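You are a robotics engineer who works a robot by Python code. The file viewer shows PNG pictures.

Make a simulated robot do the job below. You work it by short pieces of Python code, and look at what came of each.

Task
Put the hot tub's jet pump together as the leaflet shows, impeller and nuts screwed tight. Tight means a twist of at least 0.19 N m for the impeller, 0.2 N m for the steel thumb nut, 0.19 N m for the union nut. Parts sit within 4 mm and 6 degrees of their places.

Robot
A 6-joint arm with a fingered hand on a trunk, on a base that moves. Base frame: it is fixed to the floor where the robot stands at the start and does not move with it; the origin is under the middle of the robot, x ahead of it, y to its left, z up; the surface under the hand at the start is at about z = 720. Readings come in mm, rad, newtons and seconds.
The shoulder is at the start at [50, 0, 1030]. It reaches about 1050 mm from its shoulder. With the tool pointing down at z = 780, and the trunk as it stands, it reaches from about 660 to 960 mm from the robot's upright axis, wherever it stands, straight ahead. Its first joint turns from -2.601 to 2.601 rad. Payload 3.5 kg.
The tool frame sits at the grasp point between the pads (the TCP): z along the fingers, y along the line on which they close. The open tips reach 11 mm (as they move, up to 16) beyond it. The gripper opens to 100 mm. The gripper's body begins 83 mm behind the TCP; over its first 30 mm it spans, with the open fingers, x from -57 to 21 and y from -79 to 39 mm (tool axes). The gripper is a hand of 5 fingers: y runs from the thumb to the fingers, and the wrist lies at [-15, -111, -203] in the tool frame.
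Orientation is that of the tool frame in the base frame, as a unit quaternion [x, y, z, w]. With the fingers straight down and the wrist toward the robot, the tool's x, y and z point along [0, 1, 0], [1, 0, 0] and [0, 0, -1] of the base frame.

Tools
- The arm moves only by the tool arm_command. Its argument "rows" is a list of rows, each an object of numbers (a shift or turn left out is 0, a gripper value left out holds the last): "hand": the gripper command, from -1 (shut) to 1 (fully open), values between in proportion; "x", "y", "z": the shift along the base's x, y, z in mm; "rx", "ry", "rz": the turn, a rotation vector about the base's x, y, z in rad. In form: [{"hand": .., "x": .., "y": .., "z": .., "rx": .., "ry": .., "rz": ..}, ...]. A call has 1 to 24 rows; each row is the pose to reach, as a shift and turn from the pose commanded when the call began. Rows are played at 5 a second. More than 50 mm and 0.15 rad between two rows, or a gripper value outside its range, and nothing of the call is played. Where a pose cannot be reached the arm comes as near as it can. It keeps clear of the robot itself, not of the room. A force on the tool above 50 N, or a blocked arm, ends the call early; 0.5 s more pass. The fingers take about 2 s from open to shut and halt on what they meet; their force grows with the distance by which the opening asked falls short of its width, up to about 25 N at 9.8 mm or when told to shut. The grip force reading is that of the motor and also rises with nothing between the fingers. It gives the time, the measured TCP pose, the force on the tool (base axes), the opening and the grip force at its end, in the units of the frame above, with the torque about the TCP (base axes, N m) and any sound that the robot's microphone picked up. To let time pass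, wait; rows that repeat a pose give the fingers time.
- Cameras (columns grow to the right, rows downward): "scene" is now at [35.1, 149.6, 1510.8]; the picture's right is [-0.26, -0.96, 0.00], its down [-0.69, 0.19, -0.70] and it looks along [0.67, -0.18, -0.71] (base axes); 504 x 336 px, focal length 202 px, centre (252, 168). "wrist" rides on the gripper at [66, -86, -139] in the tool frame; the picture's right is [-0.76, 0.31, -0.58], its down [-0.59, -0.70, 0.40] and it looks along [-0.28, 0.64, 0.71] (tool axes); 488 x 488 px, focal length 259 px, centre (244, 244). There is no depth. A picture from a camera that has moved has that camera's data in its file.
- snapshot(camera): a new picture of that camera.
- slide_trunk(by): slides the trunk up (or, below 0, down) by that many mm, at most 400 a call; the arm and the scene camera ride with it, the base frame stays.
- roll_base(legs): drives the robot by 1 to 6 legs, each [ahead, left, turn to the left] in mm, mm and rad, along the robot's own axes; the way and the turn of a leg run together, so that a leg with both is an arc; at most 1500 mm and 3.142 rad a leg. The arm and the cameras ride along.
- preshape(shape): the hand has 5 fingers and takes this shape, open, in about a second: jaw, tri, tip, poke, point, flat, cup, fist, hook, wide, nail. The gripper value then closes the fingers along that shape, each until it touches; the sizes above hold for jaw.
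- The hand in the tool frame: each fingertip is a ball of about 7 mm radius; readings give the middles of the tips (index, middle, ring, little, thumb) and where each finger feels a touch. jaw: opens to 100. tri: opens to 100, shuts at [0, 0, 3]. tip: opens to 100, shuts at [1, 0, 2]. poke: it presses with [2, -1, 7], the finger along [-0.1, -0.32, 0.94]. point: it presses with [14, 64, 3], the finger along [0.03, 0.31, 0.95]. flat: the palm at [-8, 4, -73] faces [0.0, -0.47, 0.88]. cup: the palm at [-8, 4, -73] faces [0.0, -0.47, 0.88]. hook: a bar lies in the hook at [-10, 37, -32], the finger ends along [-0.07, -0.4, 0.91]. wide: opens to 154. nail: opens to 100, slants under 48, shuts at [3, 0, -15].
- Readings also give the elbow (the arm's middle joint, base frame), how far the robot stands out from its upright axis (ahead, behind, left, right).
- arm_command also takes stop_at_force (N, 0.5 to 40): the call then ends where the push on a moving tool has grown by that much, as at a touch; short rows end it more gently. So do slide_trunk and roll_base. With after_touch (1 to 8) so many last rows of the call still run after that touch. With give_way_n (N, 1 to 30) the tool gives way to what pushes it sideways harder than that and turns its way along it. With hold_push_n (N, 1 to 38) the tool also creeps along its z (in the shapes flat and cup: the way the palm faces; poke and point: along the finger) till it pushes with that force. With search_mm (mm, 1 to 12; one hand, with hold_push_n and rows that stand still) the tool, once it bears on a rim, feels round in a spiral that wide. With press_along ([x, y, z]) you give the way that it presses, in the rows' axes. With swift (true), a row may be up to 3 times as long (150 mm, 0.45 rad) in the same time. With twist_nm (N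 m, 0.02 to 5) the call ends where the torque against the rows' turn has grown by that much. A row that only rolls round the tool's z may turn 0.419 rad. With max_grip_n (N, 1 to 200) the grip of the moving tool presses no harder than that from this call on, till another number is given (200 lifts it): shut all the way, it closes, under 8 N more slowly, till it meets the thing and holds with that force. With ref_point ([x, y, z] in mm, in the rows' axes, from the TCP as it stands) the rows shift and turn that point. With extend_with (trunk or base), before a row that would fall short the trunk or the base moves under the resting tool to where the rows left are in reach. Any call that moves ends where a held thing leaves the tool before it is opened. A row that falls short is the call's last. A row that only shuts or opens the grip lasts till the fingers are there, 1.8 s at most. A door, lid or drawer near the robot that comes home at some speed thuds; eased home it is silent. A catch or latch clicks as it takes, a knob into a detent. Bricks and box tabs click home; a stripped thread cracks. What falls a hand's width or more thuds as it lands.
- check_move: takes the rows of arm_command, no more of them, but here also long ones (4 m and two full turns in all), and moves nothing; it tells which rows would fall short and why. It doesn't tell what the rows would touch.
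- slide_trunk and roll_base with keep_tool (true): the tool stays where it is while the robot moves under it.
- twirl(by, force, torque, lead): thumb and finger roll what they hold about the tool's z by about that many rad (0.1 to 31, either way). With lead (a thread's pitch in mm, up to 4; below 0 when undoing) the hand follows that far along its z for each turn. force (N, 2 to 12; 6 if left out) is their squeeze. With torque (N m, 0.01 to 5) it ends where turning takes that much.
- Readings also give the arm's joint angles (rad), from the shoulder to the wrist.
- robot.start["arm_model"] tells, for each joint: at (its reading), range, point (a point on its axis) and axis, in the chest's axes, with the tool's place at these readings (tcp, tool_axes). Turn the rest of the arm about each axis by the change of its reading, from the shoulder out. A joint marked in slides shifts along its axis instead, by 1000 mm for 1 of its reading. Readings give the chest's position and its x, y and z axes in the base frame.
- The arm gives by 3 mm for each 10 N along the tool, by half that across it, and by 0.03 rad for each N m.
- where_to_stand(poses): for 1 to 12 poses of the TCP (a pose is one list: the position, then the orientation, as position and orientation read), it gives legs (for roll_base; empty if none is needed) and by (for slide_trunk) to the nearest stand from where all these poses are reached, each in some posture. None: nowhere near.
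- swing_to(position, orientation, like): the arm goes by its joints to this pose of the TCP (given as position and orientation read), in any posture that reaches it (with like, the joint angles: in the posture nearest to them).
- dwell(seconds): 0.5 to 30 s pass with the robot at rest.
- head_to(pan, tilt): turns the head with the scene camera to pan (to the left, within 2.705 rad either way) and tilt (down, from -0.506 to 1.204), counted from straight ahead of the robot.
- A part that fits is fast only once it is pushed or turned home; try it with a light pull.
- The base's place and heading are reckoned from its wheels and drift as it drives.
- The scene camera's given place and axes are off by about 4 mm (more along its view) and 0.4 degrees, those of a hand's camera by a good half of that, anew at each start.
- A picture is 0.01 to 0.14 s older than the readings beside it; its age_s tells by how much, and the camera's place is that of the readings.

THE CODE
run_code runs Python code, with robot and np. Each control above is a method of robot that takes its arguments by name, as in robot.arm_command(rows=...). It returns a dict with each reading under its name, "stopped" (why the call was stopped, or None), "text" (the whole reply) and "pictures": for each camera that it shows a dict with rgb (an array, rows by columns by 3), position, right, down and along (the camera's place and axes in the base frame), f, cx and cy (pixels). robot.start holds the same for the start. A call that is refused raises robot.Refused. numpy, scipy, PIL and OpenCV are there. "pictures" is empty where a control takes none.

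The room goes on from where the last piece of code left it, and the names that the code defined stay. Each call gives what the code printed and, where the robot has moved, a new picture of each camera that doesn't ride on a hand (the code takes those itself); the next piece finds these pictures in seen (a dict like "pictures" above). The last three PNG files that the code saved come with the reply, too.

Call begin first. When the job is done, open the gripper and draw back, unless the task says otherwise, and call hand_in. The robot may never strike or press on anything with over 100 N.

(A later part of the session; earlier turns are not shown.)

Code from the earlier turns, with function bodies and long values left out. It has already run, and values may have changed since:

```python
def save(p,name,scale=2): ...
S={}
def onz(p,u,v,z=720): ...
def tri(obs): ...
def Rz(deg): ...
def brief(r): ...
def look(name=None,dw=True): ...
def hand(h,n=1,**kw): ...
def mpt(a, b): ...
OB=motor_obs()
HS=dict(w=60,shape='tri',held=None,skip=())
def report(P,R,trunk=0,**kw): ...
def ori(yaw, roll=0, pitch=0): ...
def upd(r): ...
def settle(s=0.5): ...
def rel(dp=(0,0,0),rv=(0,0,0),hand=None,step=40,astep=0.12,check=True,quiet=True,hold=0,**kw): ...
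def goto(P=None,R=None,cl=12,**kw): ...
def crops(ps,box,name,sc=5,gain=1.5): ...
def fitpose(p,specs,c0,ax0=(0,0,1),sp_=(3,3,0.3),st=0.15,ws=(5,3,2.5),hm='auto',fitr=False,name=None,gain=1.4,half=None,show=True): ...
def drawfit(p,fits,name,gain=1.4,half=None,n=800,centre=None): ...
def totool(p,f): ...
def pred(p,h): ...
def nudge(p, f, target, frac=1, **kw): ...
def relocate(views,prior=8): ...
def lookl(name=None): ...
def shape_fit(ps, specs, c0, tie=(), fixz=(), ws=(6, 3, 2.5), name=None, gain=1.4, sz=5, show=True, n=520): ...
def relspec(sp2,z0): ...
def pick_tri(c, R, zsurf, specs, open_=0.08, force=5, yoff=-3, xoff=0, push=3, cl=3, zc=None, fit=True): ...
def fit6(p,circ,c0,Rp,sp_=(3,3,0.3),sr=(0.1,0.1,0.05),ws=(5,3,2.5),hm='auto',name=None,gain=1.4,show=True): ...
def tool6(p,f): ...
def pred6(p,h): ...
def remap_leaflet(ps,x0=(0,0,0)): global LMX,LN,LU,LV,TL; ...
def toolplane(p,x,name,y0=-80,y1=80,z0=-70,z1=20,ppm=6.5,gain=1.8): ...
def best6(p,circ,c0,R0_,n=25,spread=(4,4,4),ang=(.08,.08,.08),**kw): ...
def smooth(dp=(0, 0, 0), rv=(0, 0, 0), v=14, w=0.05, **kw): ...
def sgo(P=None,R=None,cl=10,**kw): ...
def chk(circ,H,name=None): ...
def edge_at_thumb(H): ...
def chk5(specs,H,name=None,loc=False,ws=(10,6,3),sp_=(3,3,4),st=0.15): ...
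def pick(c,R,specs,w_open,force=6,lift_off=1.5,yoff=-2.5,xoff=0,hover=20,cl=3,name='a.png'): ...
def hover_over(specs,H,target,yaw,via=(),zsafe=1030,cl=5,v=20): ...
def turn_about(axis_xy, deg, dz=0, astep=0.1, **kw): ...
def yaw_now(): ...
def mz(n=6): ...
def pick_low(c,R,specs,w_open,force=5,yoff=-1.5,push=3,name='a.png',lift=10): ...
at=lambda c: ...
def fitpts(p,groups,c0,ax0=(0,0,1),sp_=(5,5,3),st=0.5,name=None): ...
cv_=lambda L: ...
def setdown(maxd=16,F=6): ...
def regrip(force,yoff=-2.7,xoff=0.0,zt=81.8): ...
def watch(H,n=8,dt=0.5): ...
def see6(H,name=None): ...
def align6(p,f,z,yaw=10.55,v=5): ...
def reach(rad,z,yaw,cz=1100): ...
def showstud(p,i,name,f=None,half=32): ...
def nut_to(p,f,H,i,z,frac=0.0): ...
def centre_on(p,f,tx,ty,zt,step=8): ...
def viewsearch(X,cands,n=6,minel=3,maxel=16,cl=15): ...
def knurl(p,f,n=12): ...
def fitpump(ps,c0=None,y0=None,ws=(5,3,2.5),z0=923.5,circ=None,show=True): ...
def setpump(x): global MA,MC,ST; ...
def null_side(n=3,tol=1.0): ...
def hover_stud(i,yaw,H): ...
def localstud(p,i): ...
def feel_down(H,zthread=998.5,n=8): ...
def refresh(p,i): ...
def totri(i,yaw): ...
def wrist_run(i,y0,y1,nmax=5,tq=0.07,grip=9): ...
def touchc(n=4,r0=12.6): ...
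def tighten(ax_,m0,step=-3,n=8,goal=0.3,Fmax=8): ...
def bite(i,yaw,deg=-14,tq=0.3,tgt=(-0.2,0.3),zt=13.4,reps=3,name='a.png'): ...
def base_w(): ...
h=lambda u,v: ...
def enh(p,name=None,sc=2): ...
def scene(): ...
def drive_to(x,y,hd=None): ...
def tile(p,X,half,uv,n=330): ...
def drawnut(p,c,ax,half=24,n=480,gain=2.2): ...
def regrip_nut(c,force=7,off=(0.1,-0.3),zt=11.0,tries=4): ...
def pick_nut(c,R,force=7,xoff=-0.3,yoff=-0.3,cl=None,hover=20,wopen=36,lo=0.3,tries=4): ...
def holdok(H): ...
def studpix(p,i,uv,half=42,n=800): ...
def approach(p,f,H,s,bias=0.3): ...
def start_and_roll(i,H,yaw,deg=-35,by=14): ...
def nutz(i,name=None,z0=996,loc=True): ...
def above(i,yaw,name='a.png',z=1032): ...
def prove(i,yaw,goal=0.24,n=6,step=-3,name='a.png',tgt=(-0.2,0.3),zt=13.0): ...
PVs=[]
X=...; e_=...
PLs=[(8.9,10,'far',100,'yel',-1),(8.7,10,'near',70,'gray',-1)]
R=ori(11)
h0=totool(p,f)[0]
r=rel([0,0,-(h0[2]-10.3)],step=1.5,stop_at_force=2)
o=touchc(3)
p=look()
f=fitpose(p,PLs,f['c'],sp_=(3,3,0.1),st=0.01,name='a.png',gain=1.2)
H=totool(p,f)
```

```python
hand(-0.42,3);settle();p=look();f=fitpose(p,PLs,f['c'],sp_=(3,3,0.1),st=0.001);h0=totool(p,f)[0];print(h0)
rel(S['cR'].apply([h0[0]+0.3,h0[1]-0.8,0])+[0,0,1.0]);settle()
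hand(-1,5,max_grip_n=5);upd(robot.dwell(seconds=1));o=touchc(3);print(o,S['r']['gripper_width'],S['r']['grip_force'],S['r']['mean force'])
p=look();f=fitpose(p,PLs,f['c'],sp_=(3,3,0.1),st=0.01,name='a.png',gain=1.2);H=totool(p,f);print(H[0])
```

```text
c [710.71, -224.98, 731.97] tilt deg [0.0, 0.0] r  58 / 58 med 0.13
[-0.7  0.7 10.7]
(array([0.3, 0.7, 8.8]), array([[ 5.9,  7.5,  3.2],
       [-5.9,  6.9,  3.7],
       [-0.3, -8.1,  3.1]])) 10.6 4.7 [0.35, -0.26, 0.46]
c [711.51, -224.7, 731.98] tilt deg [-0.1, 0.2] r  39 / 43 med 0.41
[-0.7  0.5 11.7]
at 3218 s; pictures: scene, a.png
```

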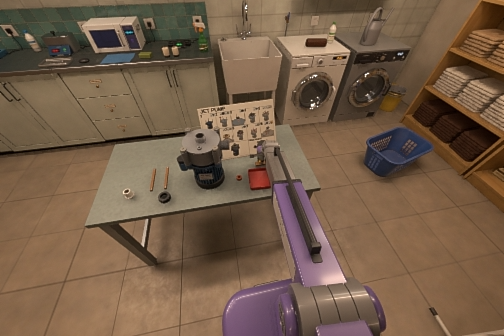

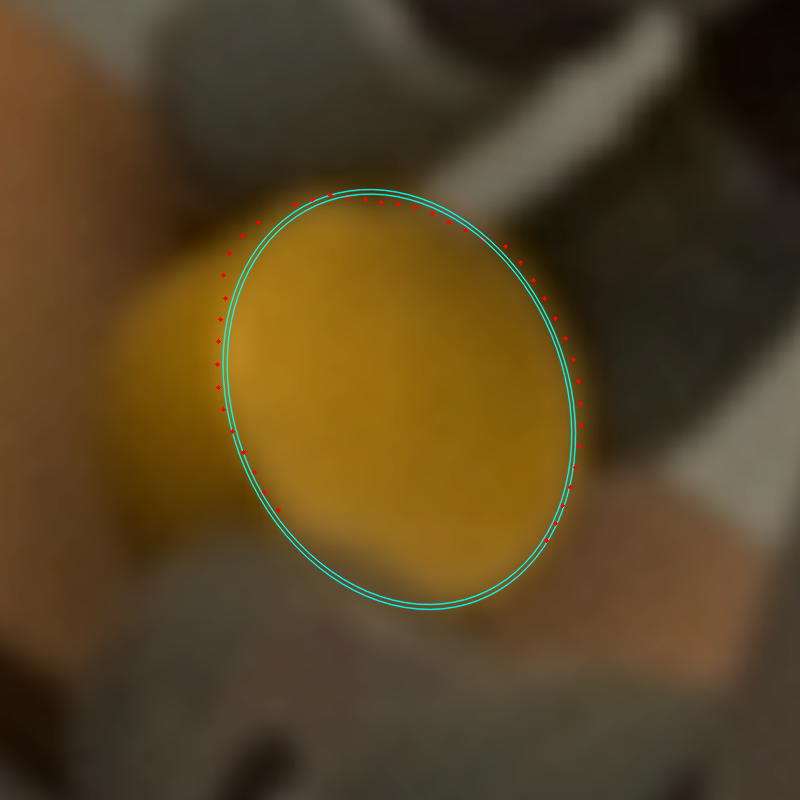

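```python
PLs=[(9.0,10,'far',100,'yel',-1),(8.8,10,'near',70,'gray',-1),(9.0,0,'near',55,'yel',-1)]
smooth([0,0,5],v=1.5);p,f,H=chk5(PLs,H,ws=(3,2.5),sp_=(1,1,0.5),st=0.1)
smooth([0,0,16],v=3);p,f,H=chk5(PLs,H,name='a.png',ws=(3,2.5),sp_=(1,1,0.5),st=0.1);crops([p],(190,265,280,345),'b.png',sc=10,gain=1.5)
```

```text
c [710.66, -225.64, 736.99] tilt deg [1.4, 4.9] r  48 / 55 med 0.17
  in hand [-1.24, 0.35, 11.72] [4.7 2.3] [-0.06, 0.18, 0.07] 10.6 5.2 ['touch: [[6.2, 7.2, 2.4], [-4.9, 7.1, 4.6], -, -, [-0.7, -9.6, 3.0]]']
c [710.67, -226.78, 752.02] tilt deg [4.0, 6.0] r  42 / 51 med 0.26
  in hand [-1.11, -0.2, 11.86] [5.2 5. ] [0.06, -0.42, -0.18] 10.7 4.4 ['touch: [[6.3, 7.4, 2.5], [-5.3, 6.8, 3.8], -, -, [0.0, -9.0, 3.4]]']
at 3222 s; pictures: scene, a.png, b.png
```

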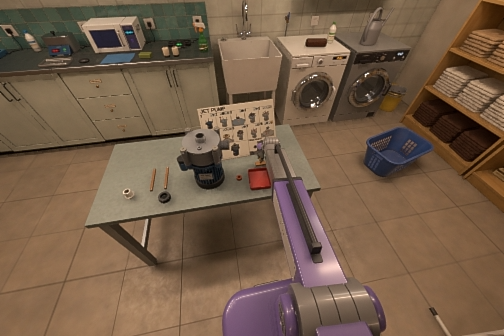

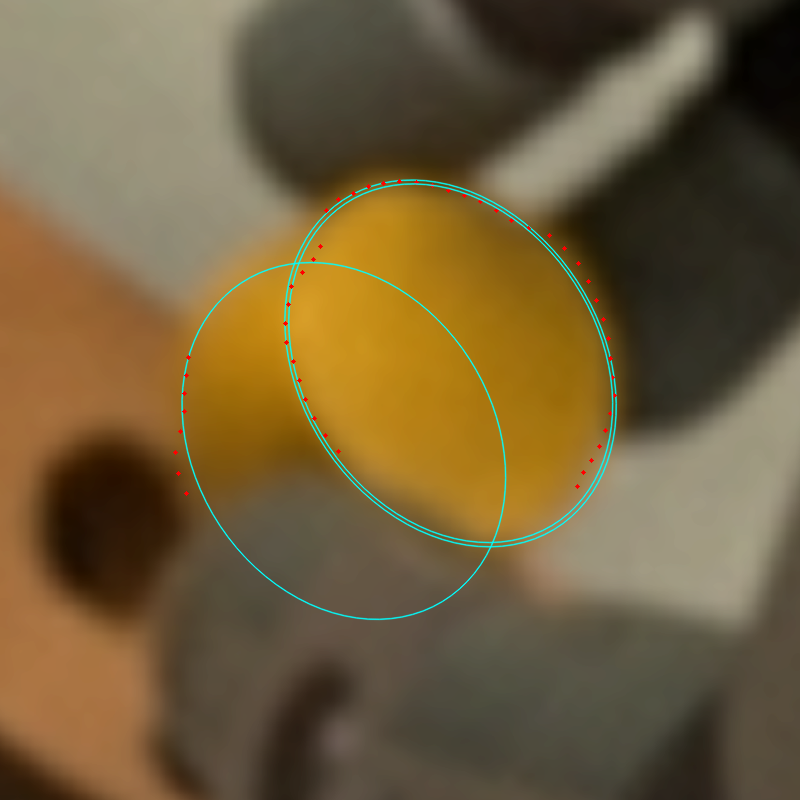

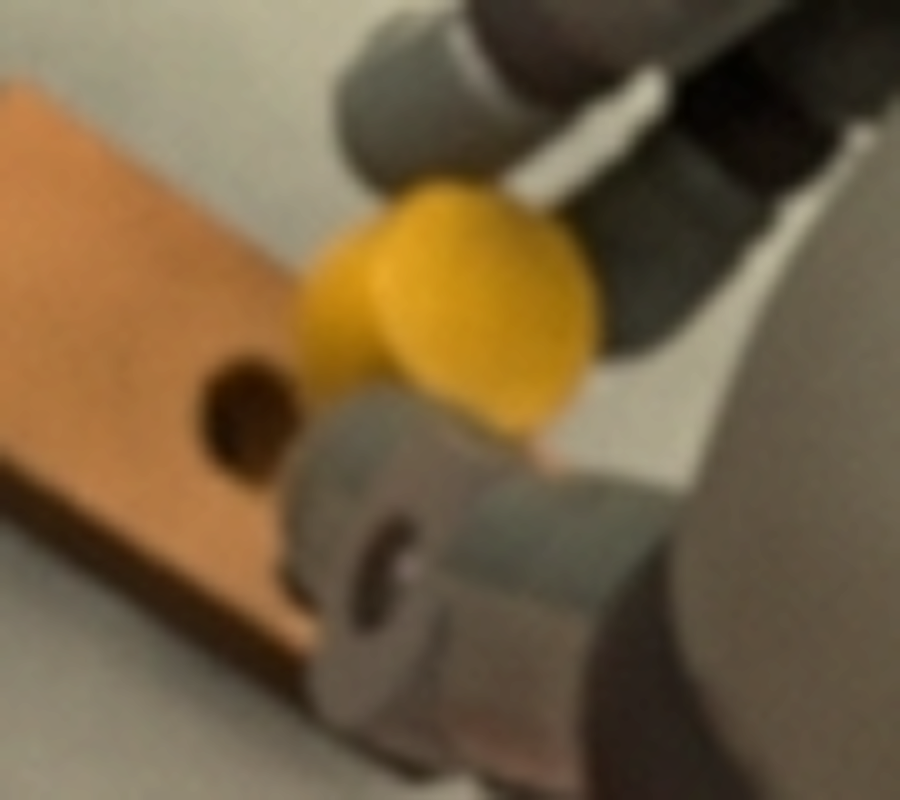

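```python
H=(np.array([-0.7,0.2,11.8]),np.array([0.04,0.03,-1])/np.linalg.norm([0.04,0.03,1]));HS['w']=18;HS['held']=np.array([[0,0,10,9.]]);HS['skip']=('table',)
sgo([700,-235,830],cl=None,v=12);sgo([680,-225,1070],ori(15),v=18)
p,f,H2=chk5(PLs,H,ws=(3,2.5),sp_=(1,1,0.5),st=0.05)
BS=mpt(-54.8,0);Rt=ori(25);sgo([*BS,1075],Rt,v=16);sgo(np.r_[BS,1026]-Rt.apply(H[0]),Rt,v=10,cl=4)
p,f,H2=chk5(PLs,H,loc=True,ws=(3,2.5),sp_=(1,1,0.5),st=0.05)
BOs=[(4.5,0,'all',180,'gray',1),(9.3,0,'near',80,'gray',-1)]
g=fitpose(p,BOs,[*BS,1000],sp_=(2,2,0.1),st=0.001,ws=(4,2.5));drawfit(p,[f,g],'a.png',1.3);save(p,'b.png')
```

```text
c [679.72, -225.23, 1057.54] tilt deg [2.1, 3.0] r  44 / 44 med 0.26
  in hand [-0.64, -0.01, 11.9] [2.5 2.8] [0.15, -0.25, 0.05] 10.3 4.9 ['touch: [[5.8, 8.3, 3.0], [-5.0, 6.9, 4.3], -, -, [-0.4, -7.8, 2.6]]']
c [551.52, 47.46, 1027.28] tilt deg [1.8, 1.8] r  47 / 48 med 0.14
  in hand [-0.35, 0.41, 11.77] [0.8 2.3] [-0.5, -0.19, -0.18] 12.6 4.8 ['touch: [[5.3, 7.4, 2.7], [-4.7, 7.0, 3.9], -, -, [0.2, -8.3, 2.4]]']
c [551.88, 46.07, 1000.0] tilt deg [0.0, 0.0] r  71 / 81 med 0.5
at 3239 s; pictures: scene, a.png, b.png
```

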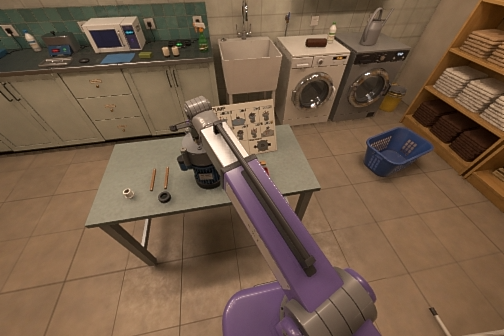

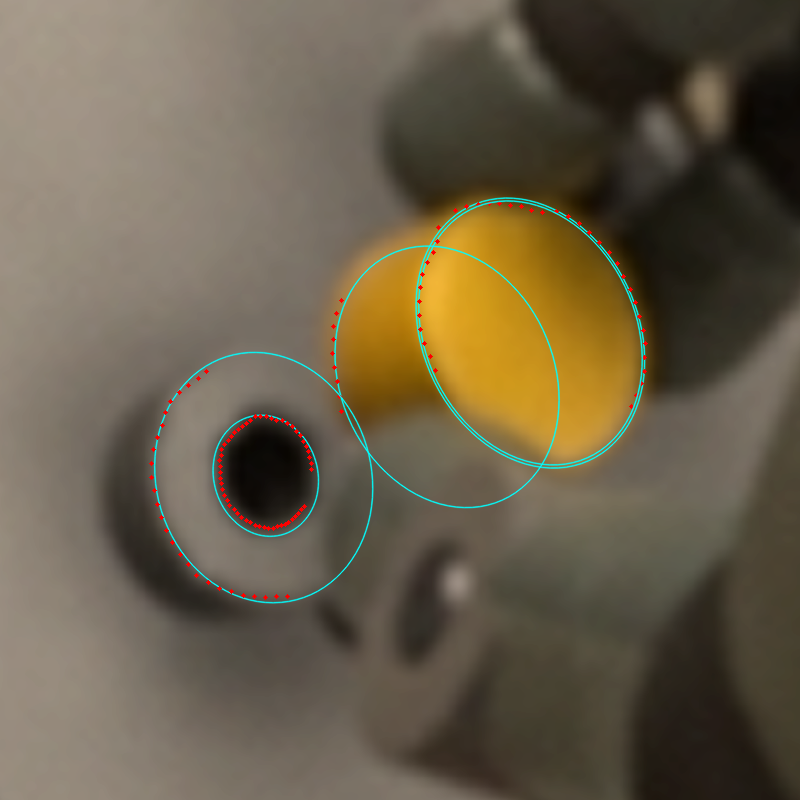

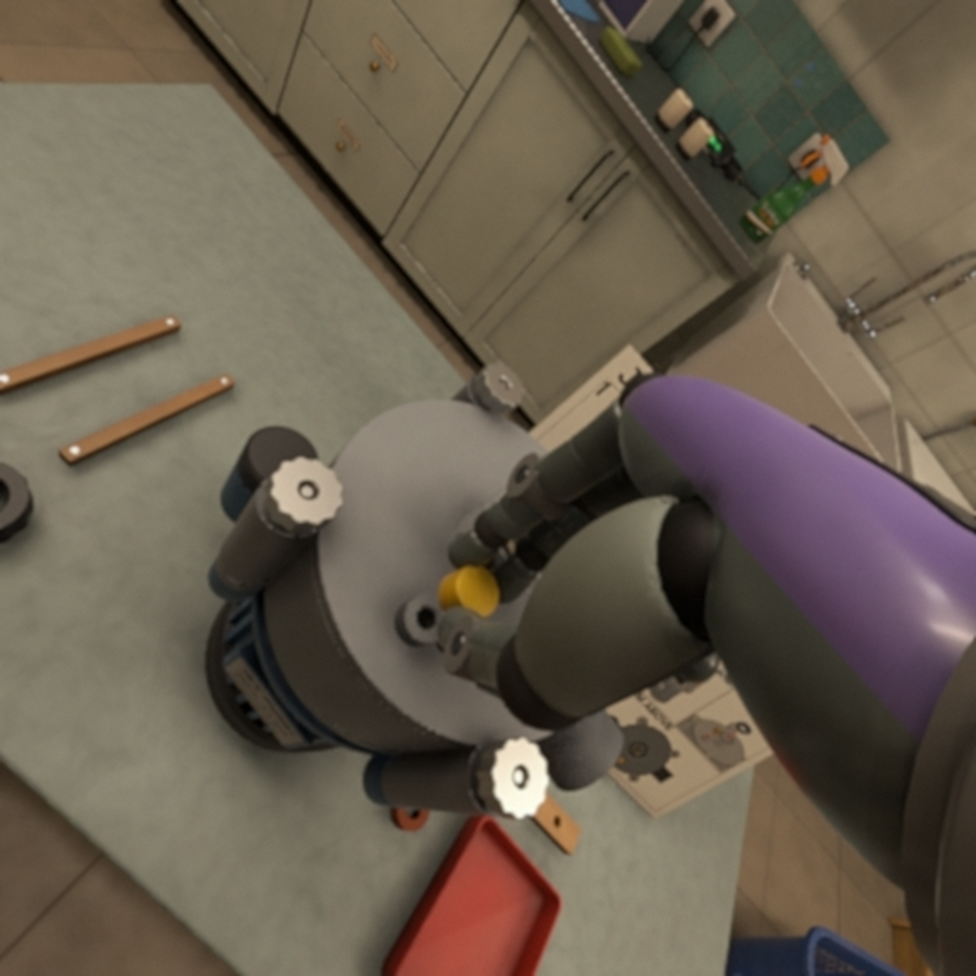

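```python
x0_=fitpump([p]);BSl=Rz(-x0_[2]).apply(np.r_[np.array([551.7,46.3])-x0_[:2],0]);print(BSl)
def bossnow(p):
    x=fitpump([p],y0=x0_[2],c0=x0_[:2],ws=(3,2.5));return x[:2]+Rz(x[2]).apply(BSl)[:2]
H=H2;nudge(p,f,[551.8,46.4,1013],frac=0.7,step=4)
p,f,H=chk5(PLs,H,loc=True,ws=(3,2.5),sp_=(1,1,0.3),st=0.05);b_=bossnow(p);tip_=f['c']-8*f['ax'];print(b_,tip_)
g=fitpose(p,BOs,[*b_,1000.3],sp_=(2,2,0.1),st=0.001,ws=(3,2.5));drawfit(p,[f,g],'a.png',1.3);
```

```text
pump [606.52, 49.8, 4.14] med 0.47 276
[-54.9   0.5   0. ]
nudge [  0.   -1.3 -14.3] [ 1.3 -1.3  0. ]
c [552.77, 46.86, 1011.47] tilt deg [1.0, -0.0] r  43 / 49 med 0.25
  in hand [-0.4, 0.58, 11.74] [0.  2.5] [0.41, -0.19, -0.23] 12.7 5.2 ['touch: [[5.9, 8.4, 2.9], [-5.5, 7.8, 3.7], -, -, [-0.2, -9.1, 3.0]]']
pump [606.37, 49.61, 3.94] med 0.44 226
[551.5  46.3] [ 552.6   46.9 1003.5]
c [551.27, 46.71, 1000.3] tilt deg [-0.0, 0.0] r  43 / 48 med 0.2
at 3240 s; pictures: scene, a.png
```

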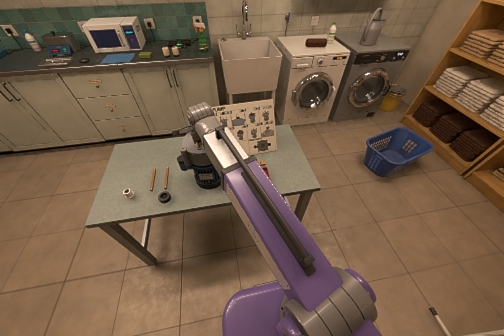

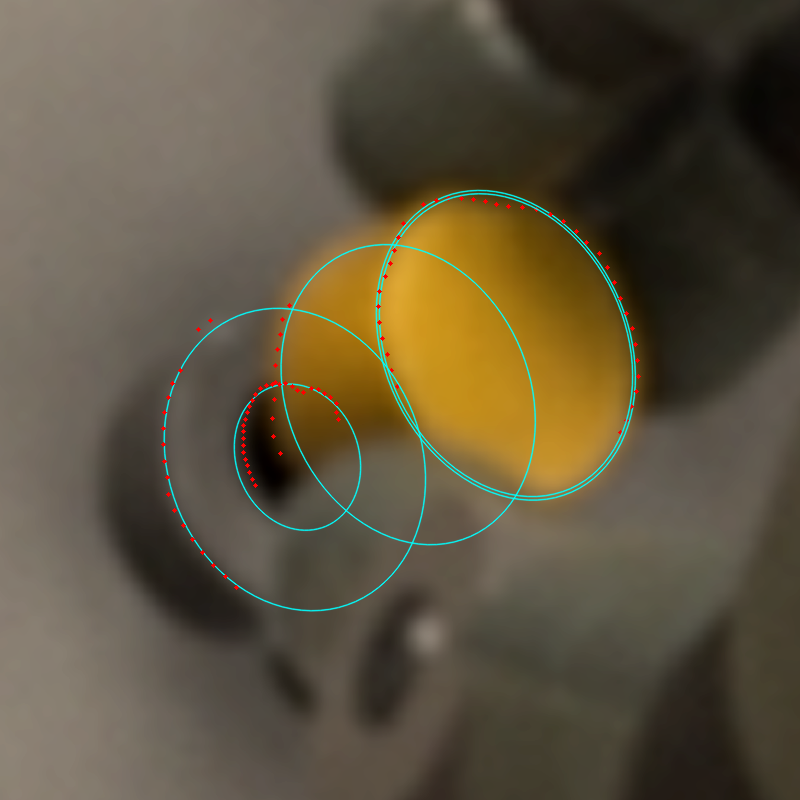

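```python
rel([-1.1,-0.4,0]);settle()
p,f,H=chk5(PLs,H,loc=True,ws=(3,2.5),sp_=(1,1,0.3),st=0.05);b_=bossnow(p);tip_=f['c']-8*f['ax'];d=b_+[0,0.15]-tip_[:2];print(d)
if np.hypot(*d)>0.35: rel([*d,0]);settle()
r=rel([0,0,-11],step=0.5,stop_at_force=1.6);brief(r);print(mz(2))
p,f,H=chk5(PLs,H,loc=True,ws=(3,2.5),sp_=(1,1,0.7),st=0.05);drawfit(p,[f,g],'a.png',1.3);
```

```text
c [551.8, 47.21, 1011.3] tilt deg [0.8, -0.6] r  41 / 48 med 0.25
  in hand [-0.31, 0.61, 11.71] [-0.4  2.1] [0.24, -0.06, 0.17] 12.7 5.1 ['touch: [[6.9, 7.8, 3.8], [-5.0, 6.4, 4.2], -, -, [0.3, -7.5, 3.0]]']
pump [606.48, 49.95, 3.96] med 0.44 228
[-0.  -0.5]
t 3247.8 pos [ 549.6   45.4 1014.3] F [1.3, 0.3, 0.3] M [0.0, -0.04, -0.01] w 7.5 g 5.3 stop None ['touch: [[6.1, 7.0, 2.8], [-6.5, 6.1, 3.2], -, -, [0.0, -7.9, 2.6]]']
(array([ 0., -0.,  0.]), array([1.6, 0.7, 0.7]))
c [552.0, 44.99, 1001.38] tilt deg [1.5, 0.4] r  33 / 44 med 0.31
  in hand [-0.48, -0.1, 12.04] [0.1 3.1] [1.2, 0.61, 0.74] 7.5 5.1 ['touch: [[6.7, 6.8, 3.9], [-5.9, 5.5, 4.5], -, -, [0.4, -8.3, 3.2]]']
at 3249 s; pictures: scene, a.png
```

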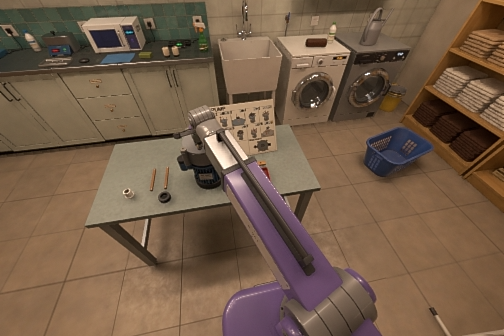

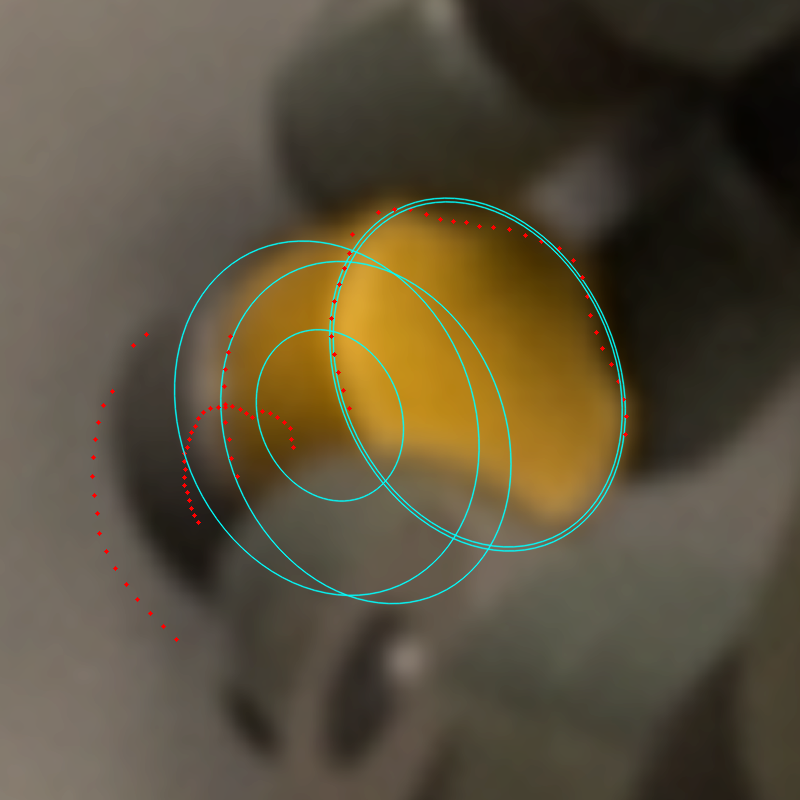

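```python
hand(-0.45,3,max_grip_n=200);settle();HS['held']=None;HS['skip']=();rel([0,0,24],step=6)
p=lookl();f=fitpose(p,PLs,[*b_,1001],sp_=(0.3,0.3,3),st=0.02,name='a.png',gain=1.2)
hand(-0.97,4);settle();print(S['r']['fingertips'])
h0=totool(p,f)[0];rel(S['cR'].apply([h0[0],h0[1]+1,0]))
r=rel([0,0,-18],step=0.8,stop_at_force=3);brief(r);z1=r['position'][2]
r=rel([0,0,-5],step=0.3,stop_at_force=8);brief(r);print(mz(2),z1-r['position'][2])
rel([0,0,18],step=6);hand(-0.3,3);p=lookl();f=fitpose(p,PLs,[*b_,1001],sp_=(0.3,0.3,3),st=0.02,name='b.png',gain=1.2)
```

```text
c [551.75, 46.83, 1001.32] tilt deg [0.2, 0.6] r  66 / 66 med 0.11
[[9.0, 2.7, 1.6], [-9.6, -1.2, 2.1], [-23.1, -20.0, -53.9], [-31.7, -17.0, -60.2], [1.7, -1.5, 1.6]]
t 3263.0 pos [ 551.    46.  1021.9] F [-0.8, -0.6, 0.3] M [0.02, -0.01, 0.02] w 0.0 g 24.8 stop stopped in row 23: the force on the tool changed by as much as was asked; the commanded pose now lies on the row's line, as far along as the tool got ['heard: snap', "stopped in row 23: the force on the tool changed by as much as was asked; the commanded pose now lies on the row's line, as far along as the tool got"]
t 3263.0 pos [ 551.    46.  1021.9] F [-0.8, -0.6, 0.3] M [0.02, -0.01, 0.02] w 0.0 g 24.8 stop stopped in row 23: the force on the tool changed by as much as was asked; the commanded pose now lies on the row's line, as far along as the tool got ['heard: snap', "stopped in row 23: the force on the tool changed by as much as was asked; the commanded pose now lies on the row's line, as far along as the tool got"]
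t 3266.9 pos [ 549.5   45.6 1021.3] F [0.1, -0.3, 1.1] M [-0.03, 0.0, 0.01] w 0.0 g 25.5 stop stopped in row 14: the force on the tool changed by as much as was asked; the commanded pose now lies on the row's line, as far along as the tool got ["stopped in row 14: the force on the tool changed by as much as was asked; the commanded pose now lies on the row's line, as far along as the tool got"]
t 3266.9 pos [ 549.5   45.6 1021.3] F [0.1, -0.3, 1.1] M [-0.03, 0.0, 0.01] w 0.0 g 25.5 stop stopped in row 14: the force on the tool changed by as much as was asked; the commanded pose now lies on the row's line, as far along as the tool got ["stopped in row 14: the force on the tool changed by as much as was asked; the commanded pose now lies on the row's line, as far along as the tool got"]
(array([ 0.,  0., -0.]), array([0.2, 0.3, 2.5])) 0.6000000000000227
c [551.77, 46.58, 1001.79] tilt deg [0.1, 0.0] r  77 / 77 med 0.12
at 3273 s; pictures: scene, a.png, b.png
```

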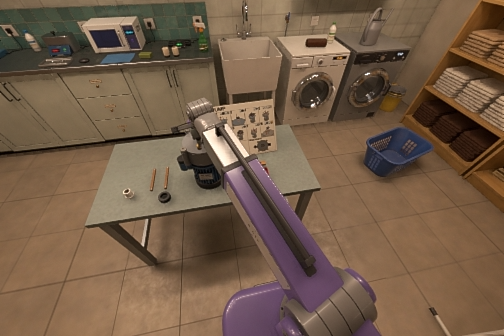

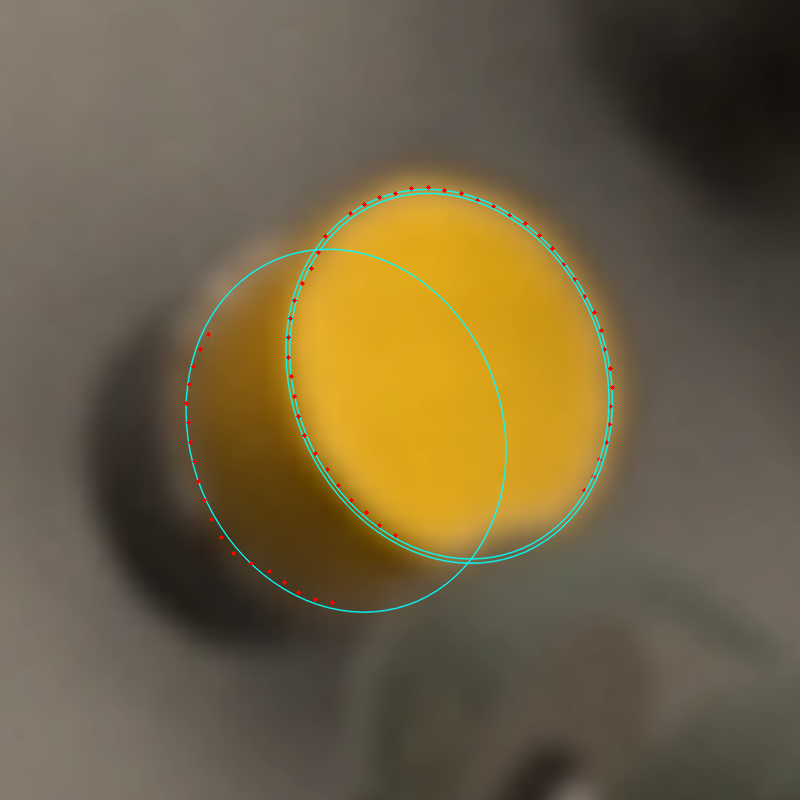

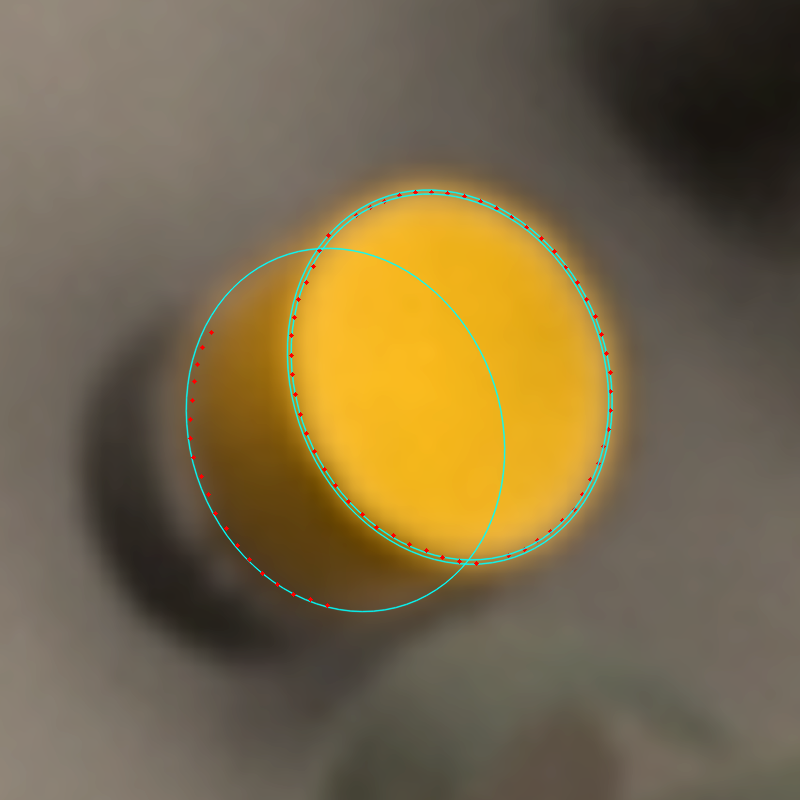

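```python
print(S['cp'],base_w())
print(OB)
```

```text
[ 549.5   45.6 1039.3] (array([ -78.9, -330.6]), np.float64(11.285503415431881))
{'flange': (np.float64(606.4426803775472), np.float64(49.68598304672487), 83.5, 888, 902), 'body': (np.float64(606.4426803775472), np.float64(49.68598304672487), 78, 720, 900), 'shaft': (np.float64(606.4426803775472), np.float64(49.68598304672487), 16, 900, 989), 'pocket': (np.float64(600.5391276858286), np.float64(163.89935315079404), 22.5, 815, 882), 'stud0': (np.float64(668.451373476876), np.float64(118.50038546448368), 13, 900, 1005), 'ear0': (np.float64(668.451373476876), np.float64(118.50038546448368), 13.5, 890, 991), 'stud1': (np.float64(675.257082795306), np.float64(-12.322710052603945), 13, 900, 1005), 'ear1': (np.float64(675.257082795306), np.float64(-12.322710052603945), 13.5, 890, 991), 'stud2': (np.float64(544.4339872782183), np.float64(-19.12841937103395), 13, 900, 1005), 'ear2': (np.float64(544.4339872782183), np.float64(-19.12841937103395), 13.5, 890, 991), 'stud3': (np.float64(537.6282779597883), np.float64(111.6946761460537), 13, 900, 1005), 'ear3': (np.float64(537.6282779597883), np.float64(111.6946761460537), 13.5, 890, 991), 'tail': (493, 441, 23, 720, 775), 'union': (480, 257, 30, 720, 745), 'plate': (np.float64(606.4426803775472), np.float64(49.68598304672487), 83.5, 912, 930), 'impeller': (np.float64(606.4426803775472), np.float64(49.68598304672487), 53, 950, 971), 'housing': (np.float64(606.4426803775472), np.float64(49.68598304672487), 83.5, 912, 991), 'hinlet': (np.float64(606.4426803775472), np.float64(49.68598304672487), 22, 900, 1019), 'boss': (np.float64(551.7166831688724), np.float64(46.83901456848087), 9.5, 900, 1000.5), 'outlet': (np.float64(611.8976382281971), np.float64(-55.172223283765206), 25, 930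, 980)}
at 3273 s; pictures: none, as the robot has not moved
```

```python
OB['boss']=(*OB['boss'][:2],11,900,1012)
r=rel([0,0,60],step=15);r=rel([0,0,50],step=25);settle();brief(S['r'])
p=look('a.png');print(S['r']['text'])
```

```text
t 3275.7 pos [ 553.    45.  1147.9] F [0.02, 0.02, -0.02] M [0.01, 0.01, 0.02] w 35.4 g 0.2 stop None []
time: 3276.2
position: [512.6, 56.3, 1147.9]
orientation: [0.517, 0.856, 0.014, 0.005]
ft_force: [-0.3, 0.7, -0.3]
mean force: [0.1, -0.27, 0.42]
moment: [0.02, 0.04, 0.0]
gripper_width: 35.4
grip_force: 0.1
shape: tri
fingertips: [[8.8, 24.1, 4.1], [-9.4, 24.0, 3.3], [-23.8, -17.1, -41.3], [-33.4, -15.5, -49.2], [0.0, -26.2, 2.7]]
joint angles: [-0.361, 1.977, 0.0, 0.141, -0.073, -1.307, 0.12]
elbow: [342.3, -66.4, 1307.0]
trunk travel left (down, up): [-598.0, 112.0]
robot x, y, heading: [-101.3, -351.7, 0.247]
stands out: [755.0, 335.0, 310.0, 310.0]
chest position: [-100.2, -349.9, 1103.3]
chest axes: [[0.9699, 0.2435, -0.0007], [-0.2435, 0.9699, -0.0012], [0.0004, 0.0013, 1.0]]
head pan, tilt: [-0.201, 0.85]
at 3276 s; pictures: scene, a.png
```

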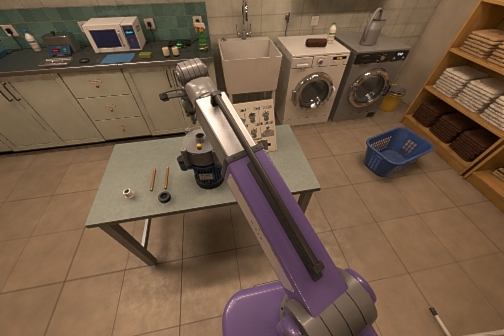

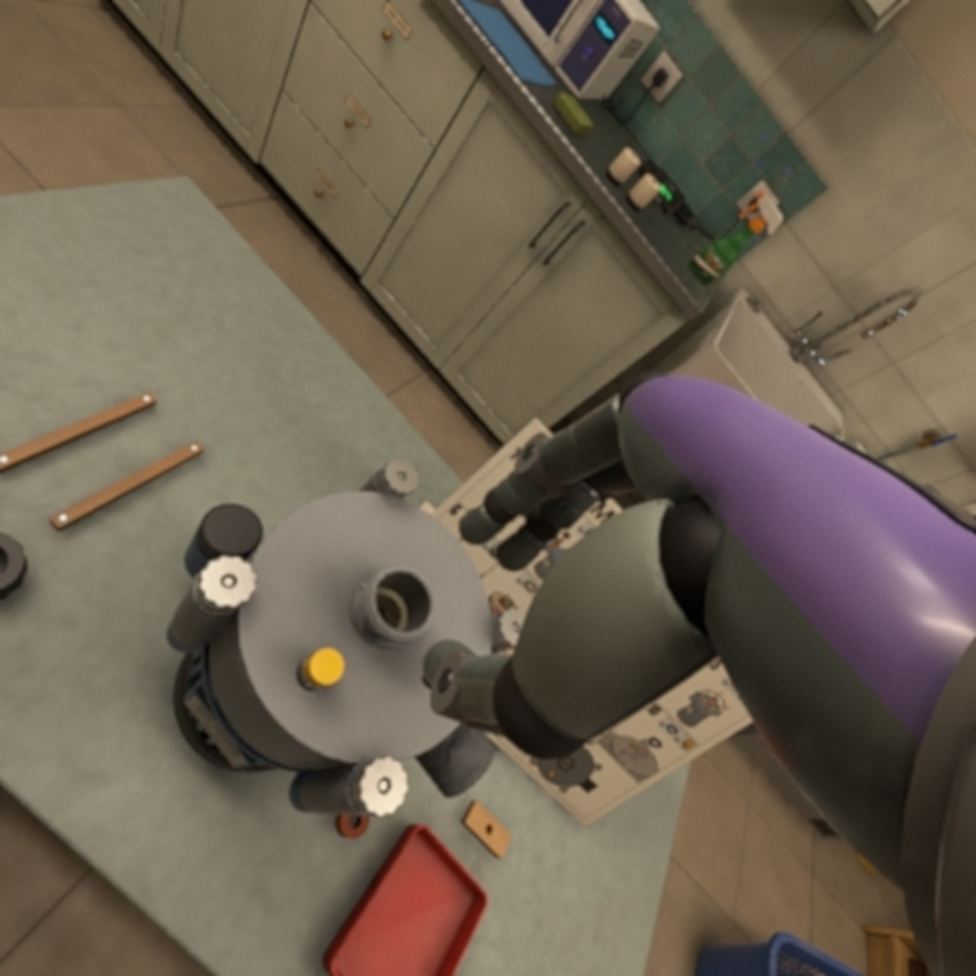

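```python
c,h0=base_w()
goto([c[0]+700*np.cos(np.radians(h0)),c[1]+700*np.sin(np.radians(h0)),1160],ori(h0),cl=20)
drive_to(-90,290,0)
s=scene()
```

```text
t 3283.3 pos [ 611.3  308.2 1158.9] F [0.3, -1.2, 0.5] M [0.0, -0.02, 0.0] w 35.4 g 0.1 stop None []
[-144.6, 283.8, 0.052]
(array([-91.6, 305.7]), np.float64(0.32221718182567005)) [ 611.2  308.7 1158.9] 0.5162145199641556
at 3284 s; pictures: scene
```

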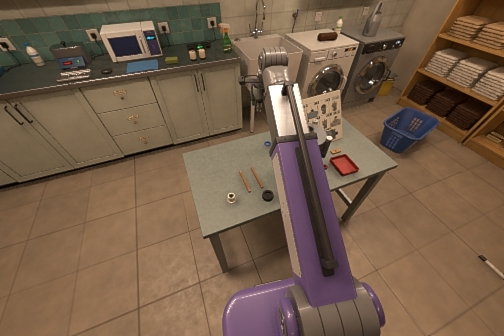

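```python
ps=relocate([([660,90,1120],ori(0)),([630,60,1110],ori(10))],prior=12)
print(base_w());save(ps[0],'a.png')
x=fitpump(ps)
```

```text
locate 126 / 134 d [ -0.9 -14.4   0.7   0.2   0.9  -4.9] sig [0.3 0.2 0.5]
locate 93 / 106 d [  0.3 -15.8   0.6  -0.6   0.8  -3.6] sig [0.5 0.2 0.6]
drift -3.05 [37.7  1.5  0. ] [[-0.7, 0.8, 0.7], [0.7, -0.8, 0.6]]
(array([-90.7, 292. ]), np.float64(0.10257021623741835))
pump [606.5, 49.76, 3.77] med 0.51 572
at 3288 s; pictures: scene, a.png
```

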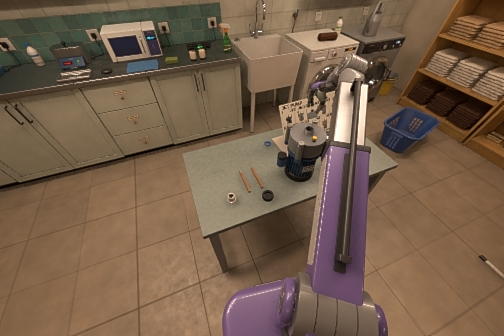

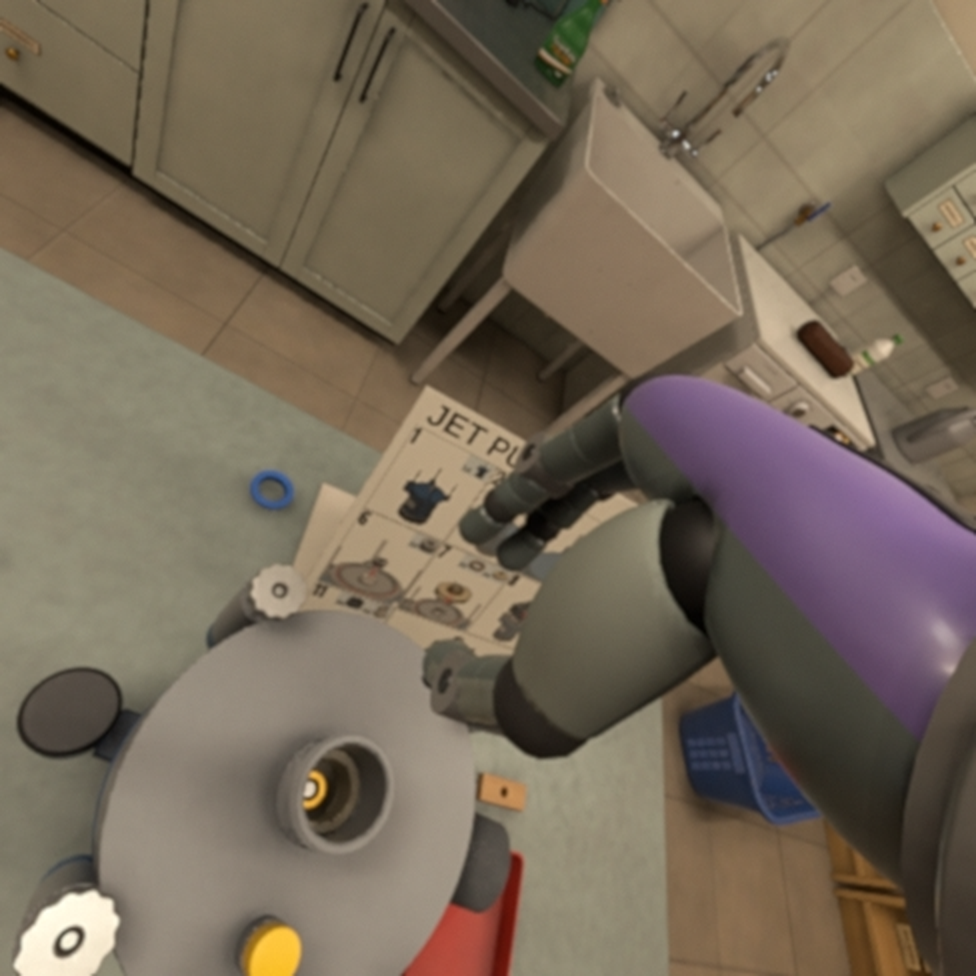

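```python
drive_to(28,292,0)
ps=relocate([([740,130,1110],ori(-10)),([720,60,1090],ori(-5))],prior=8)
print(base_w())
for yw in (-60,-45,-35,-20,0):
    print(yw,end=' ');report([858,161.6,732.7],ori(yw))
for yw in (-20,0,10,20,30,40,60):
    print(yw,end=' ');report([606.5,49.7,1025],ori(yw))
```

```text
t 3289.8 pos [ 748.7   46.4 1112.8] F [0.4, 0.2, 0.7] M [-0.02, 0.0, 0.0] w 35.4 g 0.1 stop None []
[-23.8, 290.4, 0.058]
(array([ 28. , 291.9]), np.float64(0.355244892373874)) [ 750.    47.5 1112.6] 9.773298933912132
locate 91 / 105 d [-2.2  0.   0.7 -0.4  0.3 -0.8] sig [0.3 0.3 0.7]
locate 153 / 168 d [-1.5 -0.1 -0.2 -1.2 -0.4 -1.6] sig [0.2 0.1 0.3]
drift -3.12 [35.8  2.3  0. ] [[-0.4, 0.0, 0.7], [0.4, -0.0, -0.2]]
(array([ 26.2, 292.7]), np.float64(0.28718733332195256))
-60 [858.  161.6 732.7] q [0.06, 1.34, 0.0, 0.25, -0.62, -1.04, 1.23] err 0.0 [('table', 2), ('leaflet', 46), ('pocket', 55), ('ear0', 60)]
-45 [858.  161.6 732.7] q [0.09, 1.33, 0.0, 0.24, -0.52, -0.88, 0.94] err 0.0 [('table', 2), ('pocket', 42), ('leaflet', 44), ('ear0', 44)]
-35 [858.  161.6 732.7] q [0.12, 1.33, 0.0, 0.23, -0.42, -0.79, 0.71] err 0.0 [('table', 2), ('housing', 32), ('ear0', 33), ('pocket', 33)]
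-20 [858.  161.6 732.7] q [0.16, 1.33, 0.0, 0.22, -0.18, -0.7, 0.29] err 0.0 [('table', 2), ('housing', 8), ('ear0', 14), ('stud0', 14)]
0 [858.  161.6 732.7] q [0.22, 1.33, 0.0, 0.23, 0.2, -0.71, -0.32] err 0.0 [('housing', -24), ('ear0', -18), ('stud0', -17), ('plate', -12)]
-20 [ 606.5   49.7 1025. ] q [0.48, 1.83, 0.0, 0.01, 0.08, -1.19, -0.13] err 0.0 [('hinlet', -4), ('housing', 24), ('boss', 24), ('shaft', 26)]
0 [ 606.5   49.7 1025. ] q [0.55, 1.82, 0.0, 0.03, 0.34, -1.26, -0.56] err 0.0 [('hinlet', -4), ('boss', 22), ('housing', 24), ('shaft', 26)]
10 [ 606.5   49.7 1025. ] q [0.58, 1.81, 0.0, 0.04, 0.44, -1.33, -0.75] err 0.0 [('hinlet', -4), ('boss', 22), ('housing', 24), ('shaft', 26)]
20 [ 606.5   49.7 1025. ] q [0.6, 1.81, 0.0, 0.06, 0.52, -1.41, -0.93] err 0.0 [('hinlet', -4), ('boss', 23), ('housing', 24), ('shaft', 26)]
30 [ 606.5   49.7 1025. ] q [0.62, 1.8, 0.0, 0.07, 0.58, -1.5, -1.09] err 0.0 [('hinlet', -4), ('housing', 24), ('boss', 24), ('shaft', 26)]
40 [ 606.5   49.7 1025. ] q [0.63, 1.79, 0.0, 0.09, 0.62, -1.6, -1.24] err 0.0 [('hinlet', -4), ('housing', 24), ('shaft', 26), ('boss', 26)]
60 [ 606.5   49.7 1025. ] q [0.62, 1.78, 0.0, 0.13, 0.66, -1.79, -1.52] err 0.0 [('hinlet', -4), ('housing', 24), ('shaft', 26), ('boss', 31)]
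at 3294 s; pictures: scene
```

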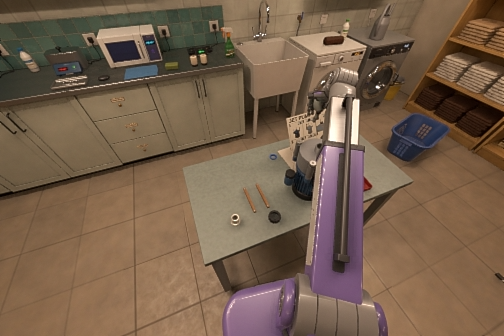

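```python
hand(0.24,2,max_grip_n=200);HS['w']=62
Rg=ori(-55)
goto([800,220,1110],Rg,cl=20)
goto([840,200,900],Rg,cl=20)
goto([858,162,790],Rg,cl=20);p=look('a.png')
GKs=[(21.6,8.5,'far',100,'blue',-1),(15.1,8.5,'near',70,'blue',1),(21.6,5,'near',60,'blue',-1)]
f=fitpose(p,GKs,[858.2,161.6,720.5],sp_=(3,3,0.3),st=0.001,name='b.png')
```

```text
Traceback (most recent call last):
  File "code256", line 5, in <module>
    goto([858,162,790],Rg,cl=20);p=look('a.png')
    ~~~~^^^^^^^^^^^^^^^^^^^^^^^^
  File "code31", line 44, in goto
    c,e=pathclear(P,R,S['cp'],S['cR'],n=20);assert c>cl and e<3,('clearance/reach',c,e)
                                                   ^^^^^^^^^^^^
AssertionError: ('clearance/reach', np.float64(16.14114965883988), np.float64(3.8836037147704464e-11))
at 3300 s; pictures: scene
```

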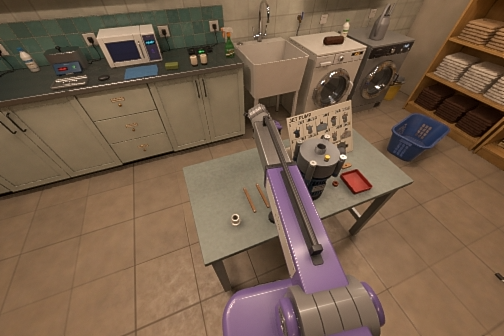

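```python
for yw in (-55,-40):
  for P in ([840,200,900],[845,190,870],[850,180,840],[858,162,790],[858,162,760],[858,162,733],[858,200,790]):
    print(yw,end=' ');report(P,ori(yw))
p=look('a.png')
```

```text
-55 [840. 200. 900.] q [0.02, 1.57, 0.0, 0.21, -0.55, -1.21, 1.05] err 0.0 [('leaflet', 41), ('ear0', 116), ('stud0', 117), ('stud3', 118)]
-55 [845. 190. 870.] q [0.04, 1.53, 0.0, 0.21, -0.55, -1.17, 1.06] err 0.0 [('leaflet', 29), ('stud0', 98), ('stud3', 104), ('housing', 104)]
-55 [850. 180. 840.] q [0.05, 1.48, 0.0, 0.22, -0.56, -1.12, 1.07] err 0.0 [('leaflet', 19), ('stud0', 80), ('ear0', 85), ('housing', 86)]
-55 [858. 162. 790.] q [0.07, 1.42, 0.0, 0.24, -0.57, -1.05, 1.09] err 0.0 [('leaflet', 23), ('stud0', 57), ('ear0', 58), ('table', 60)]
-55 [858. 162. 760.] q [0.07, 1.38, 0.0, 0.24, -0.58, -1.02, 1.11] err 0.0 [('table', 30), ('leaflet', 35), ('ear0', 56), ('stud0', 56)]
-55 [858. 162. 733.] q [0.07, 1.34, 0.0, 0.25, -0.6, -0.99, 1.14] err 0.0 [('table', 2), ('leaflet', 45), ('pocket', 51), ('ear0', 56)]
-55 [858. 200. 790.] q [0.02, 1.42, 0.0, 0.23, -0.59, -1.08, 1.14] err 0.0 [('leaflet', 51), ('table', 60), ('stud0', 88), ('stud3', 89)]
-40 [840. 200. 900.] q [0.06, 1.57, 0.0, 0.19, -0.43, -1.07, 0.76] err 0.0 [('leaflet', 34), ('stud0', 106), ('ear0', 108), ('housing', 110)]
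-40 [845. 190. 870.] q [0.07, 1.53, 0.0, 0.2, -0.43, -1.02, 0.76] err 0.0 [('leaflet', 22), ('stud0', 86), ('housing', 88), ('ear0', 92)]
-40 [850. 180. 840.] q [0.08, 1.48, 0.0, 0.2, -0.43, -0.98, 0.77] err 0.0 [('leaflet', 17), ('stud0', 66), ('housing', 69), ('ear0', 72)]
-40 [858. 162. 790.] q [0.11, 1.41, 0.0, 0.22, -0.44, -0.9, 0.78] err 0.0 [('leaflet', 22), ('stud0', 40), ('ear0', 42), ('housing', 42)]
-40 [858. 162. 760.] q [0.11, 1.37, 0.0, 0.22, -0.46, -0.87, 0.8] err 0.0 [('table', 30), ('leaflet', 33), ('ear0', 39), ('housing', 40)]
-40 [858. 162. 733.] q [0.11, 1.33, 0.0, 0.23, -0.47, -0.83, 0.83] err 0.0 [('table', 2), ('pocket', 38), ('ear0', 39), ('housing', 39)]
-40 [858. 200. 790.] q [0.05, 1.41, 0.0, 0.22, -0.47, -0.93, 0.84] err 0.0 [('leaflet', 54), ('table', 60), ('stud0', 71), ('housing', 72)]
at 3301 s; pictures: scene, a.png
```

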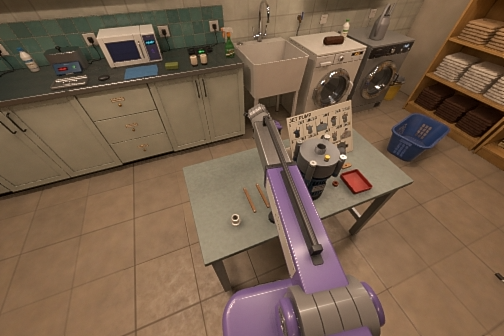

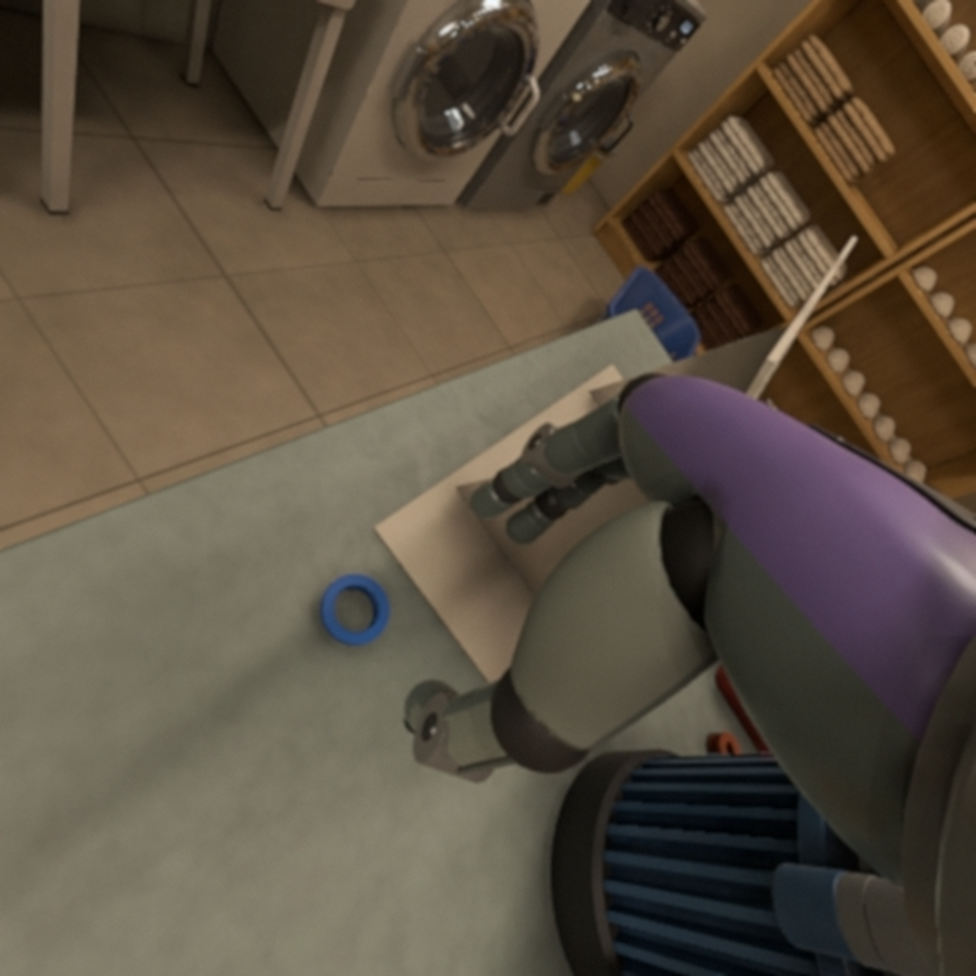

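```python
print(onz(p,(376/2,527/2),724),onz(p,(490/2,680/2),724))
goto([850,215,800],Rg,cl=20)
goto([858,175,775],Rg,cl=15);p=look('a.png')
GKs=[(21.6,8.5,'far',100,'blue',-1),(15.1,8.5,'near',70,'blue',1),(21.6,5,'near',60,'blue',-1)]
f=fitpose(p,GKs,[858.2,161.6,720.5],sp_=(3,3,0.3),st=0.001,name='b.png')
```

```text
Traceback (most recent call last):
  File "code258", line 1, in <module>
    print(onz(p,(376/2,527/2),724),onz(p,(490/2,680/2),724))
          ~~~^^^^^^^^^^^^^^^^^^^^^
  File "code2", line 14, in onz
    o,d=ray(p,u,v); return o+d*(z-o[2])/d[2]
        ~~~^^^^^^^
  File "code2", line 11, in ray
    d=np.array(p['along'])+np.array(p['right'])*(u-p['cx'])/p['f']+np.array(p['down'])*(v-p['cy'])/p['f']
                                                 ~^~~~~~~~
TypeError: unsupported operand type(s) for -: 'tuple' and 'int'
at 3301 s; pictures: none, as the robot has not moved
```

```python
print(onz(p,376/2,527/2,724),onz(p,490/2,680/2,724))
goto([850,215,800],Rg,cl=20)
goto([858,175,775],Rg,cl=15);p=look('a.png')
GKs=[(21.6,8.5,'far',100,'blue',-1),(15.1,8.5,'near',70,'blue',1),(21.6,5,'near',60,'blue',-1)]
f=fitpose(p,GKs,[858.2,161.6,720.5],sp_=(3,3,0.3),st=0.001,name='b.png')
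```

```text
[904.1 123.4 724. ] [774.5  91.4 724. ]
c [858.52, 161.21, 720.53] tilt deg [-0.0, 0.0] r  78 / 78 med 0.12
at 3304 s; pictures: scene, a.png, b.png
```

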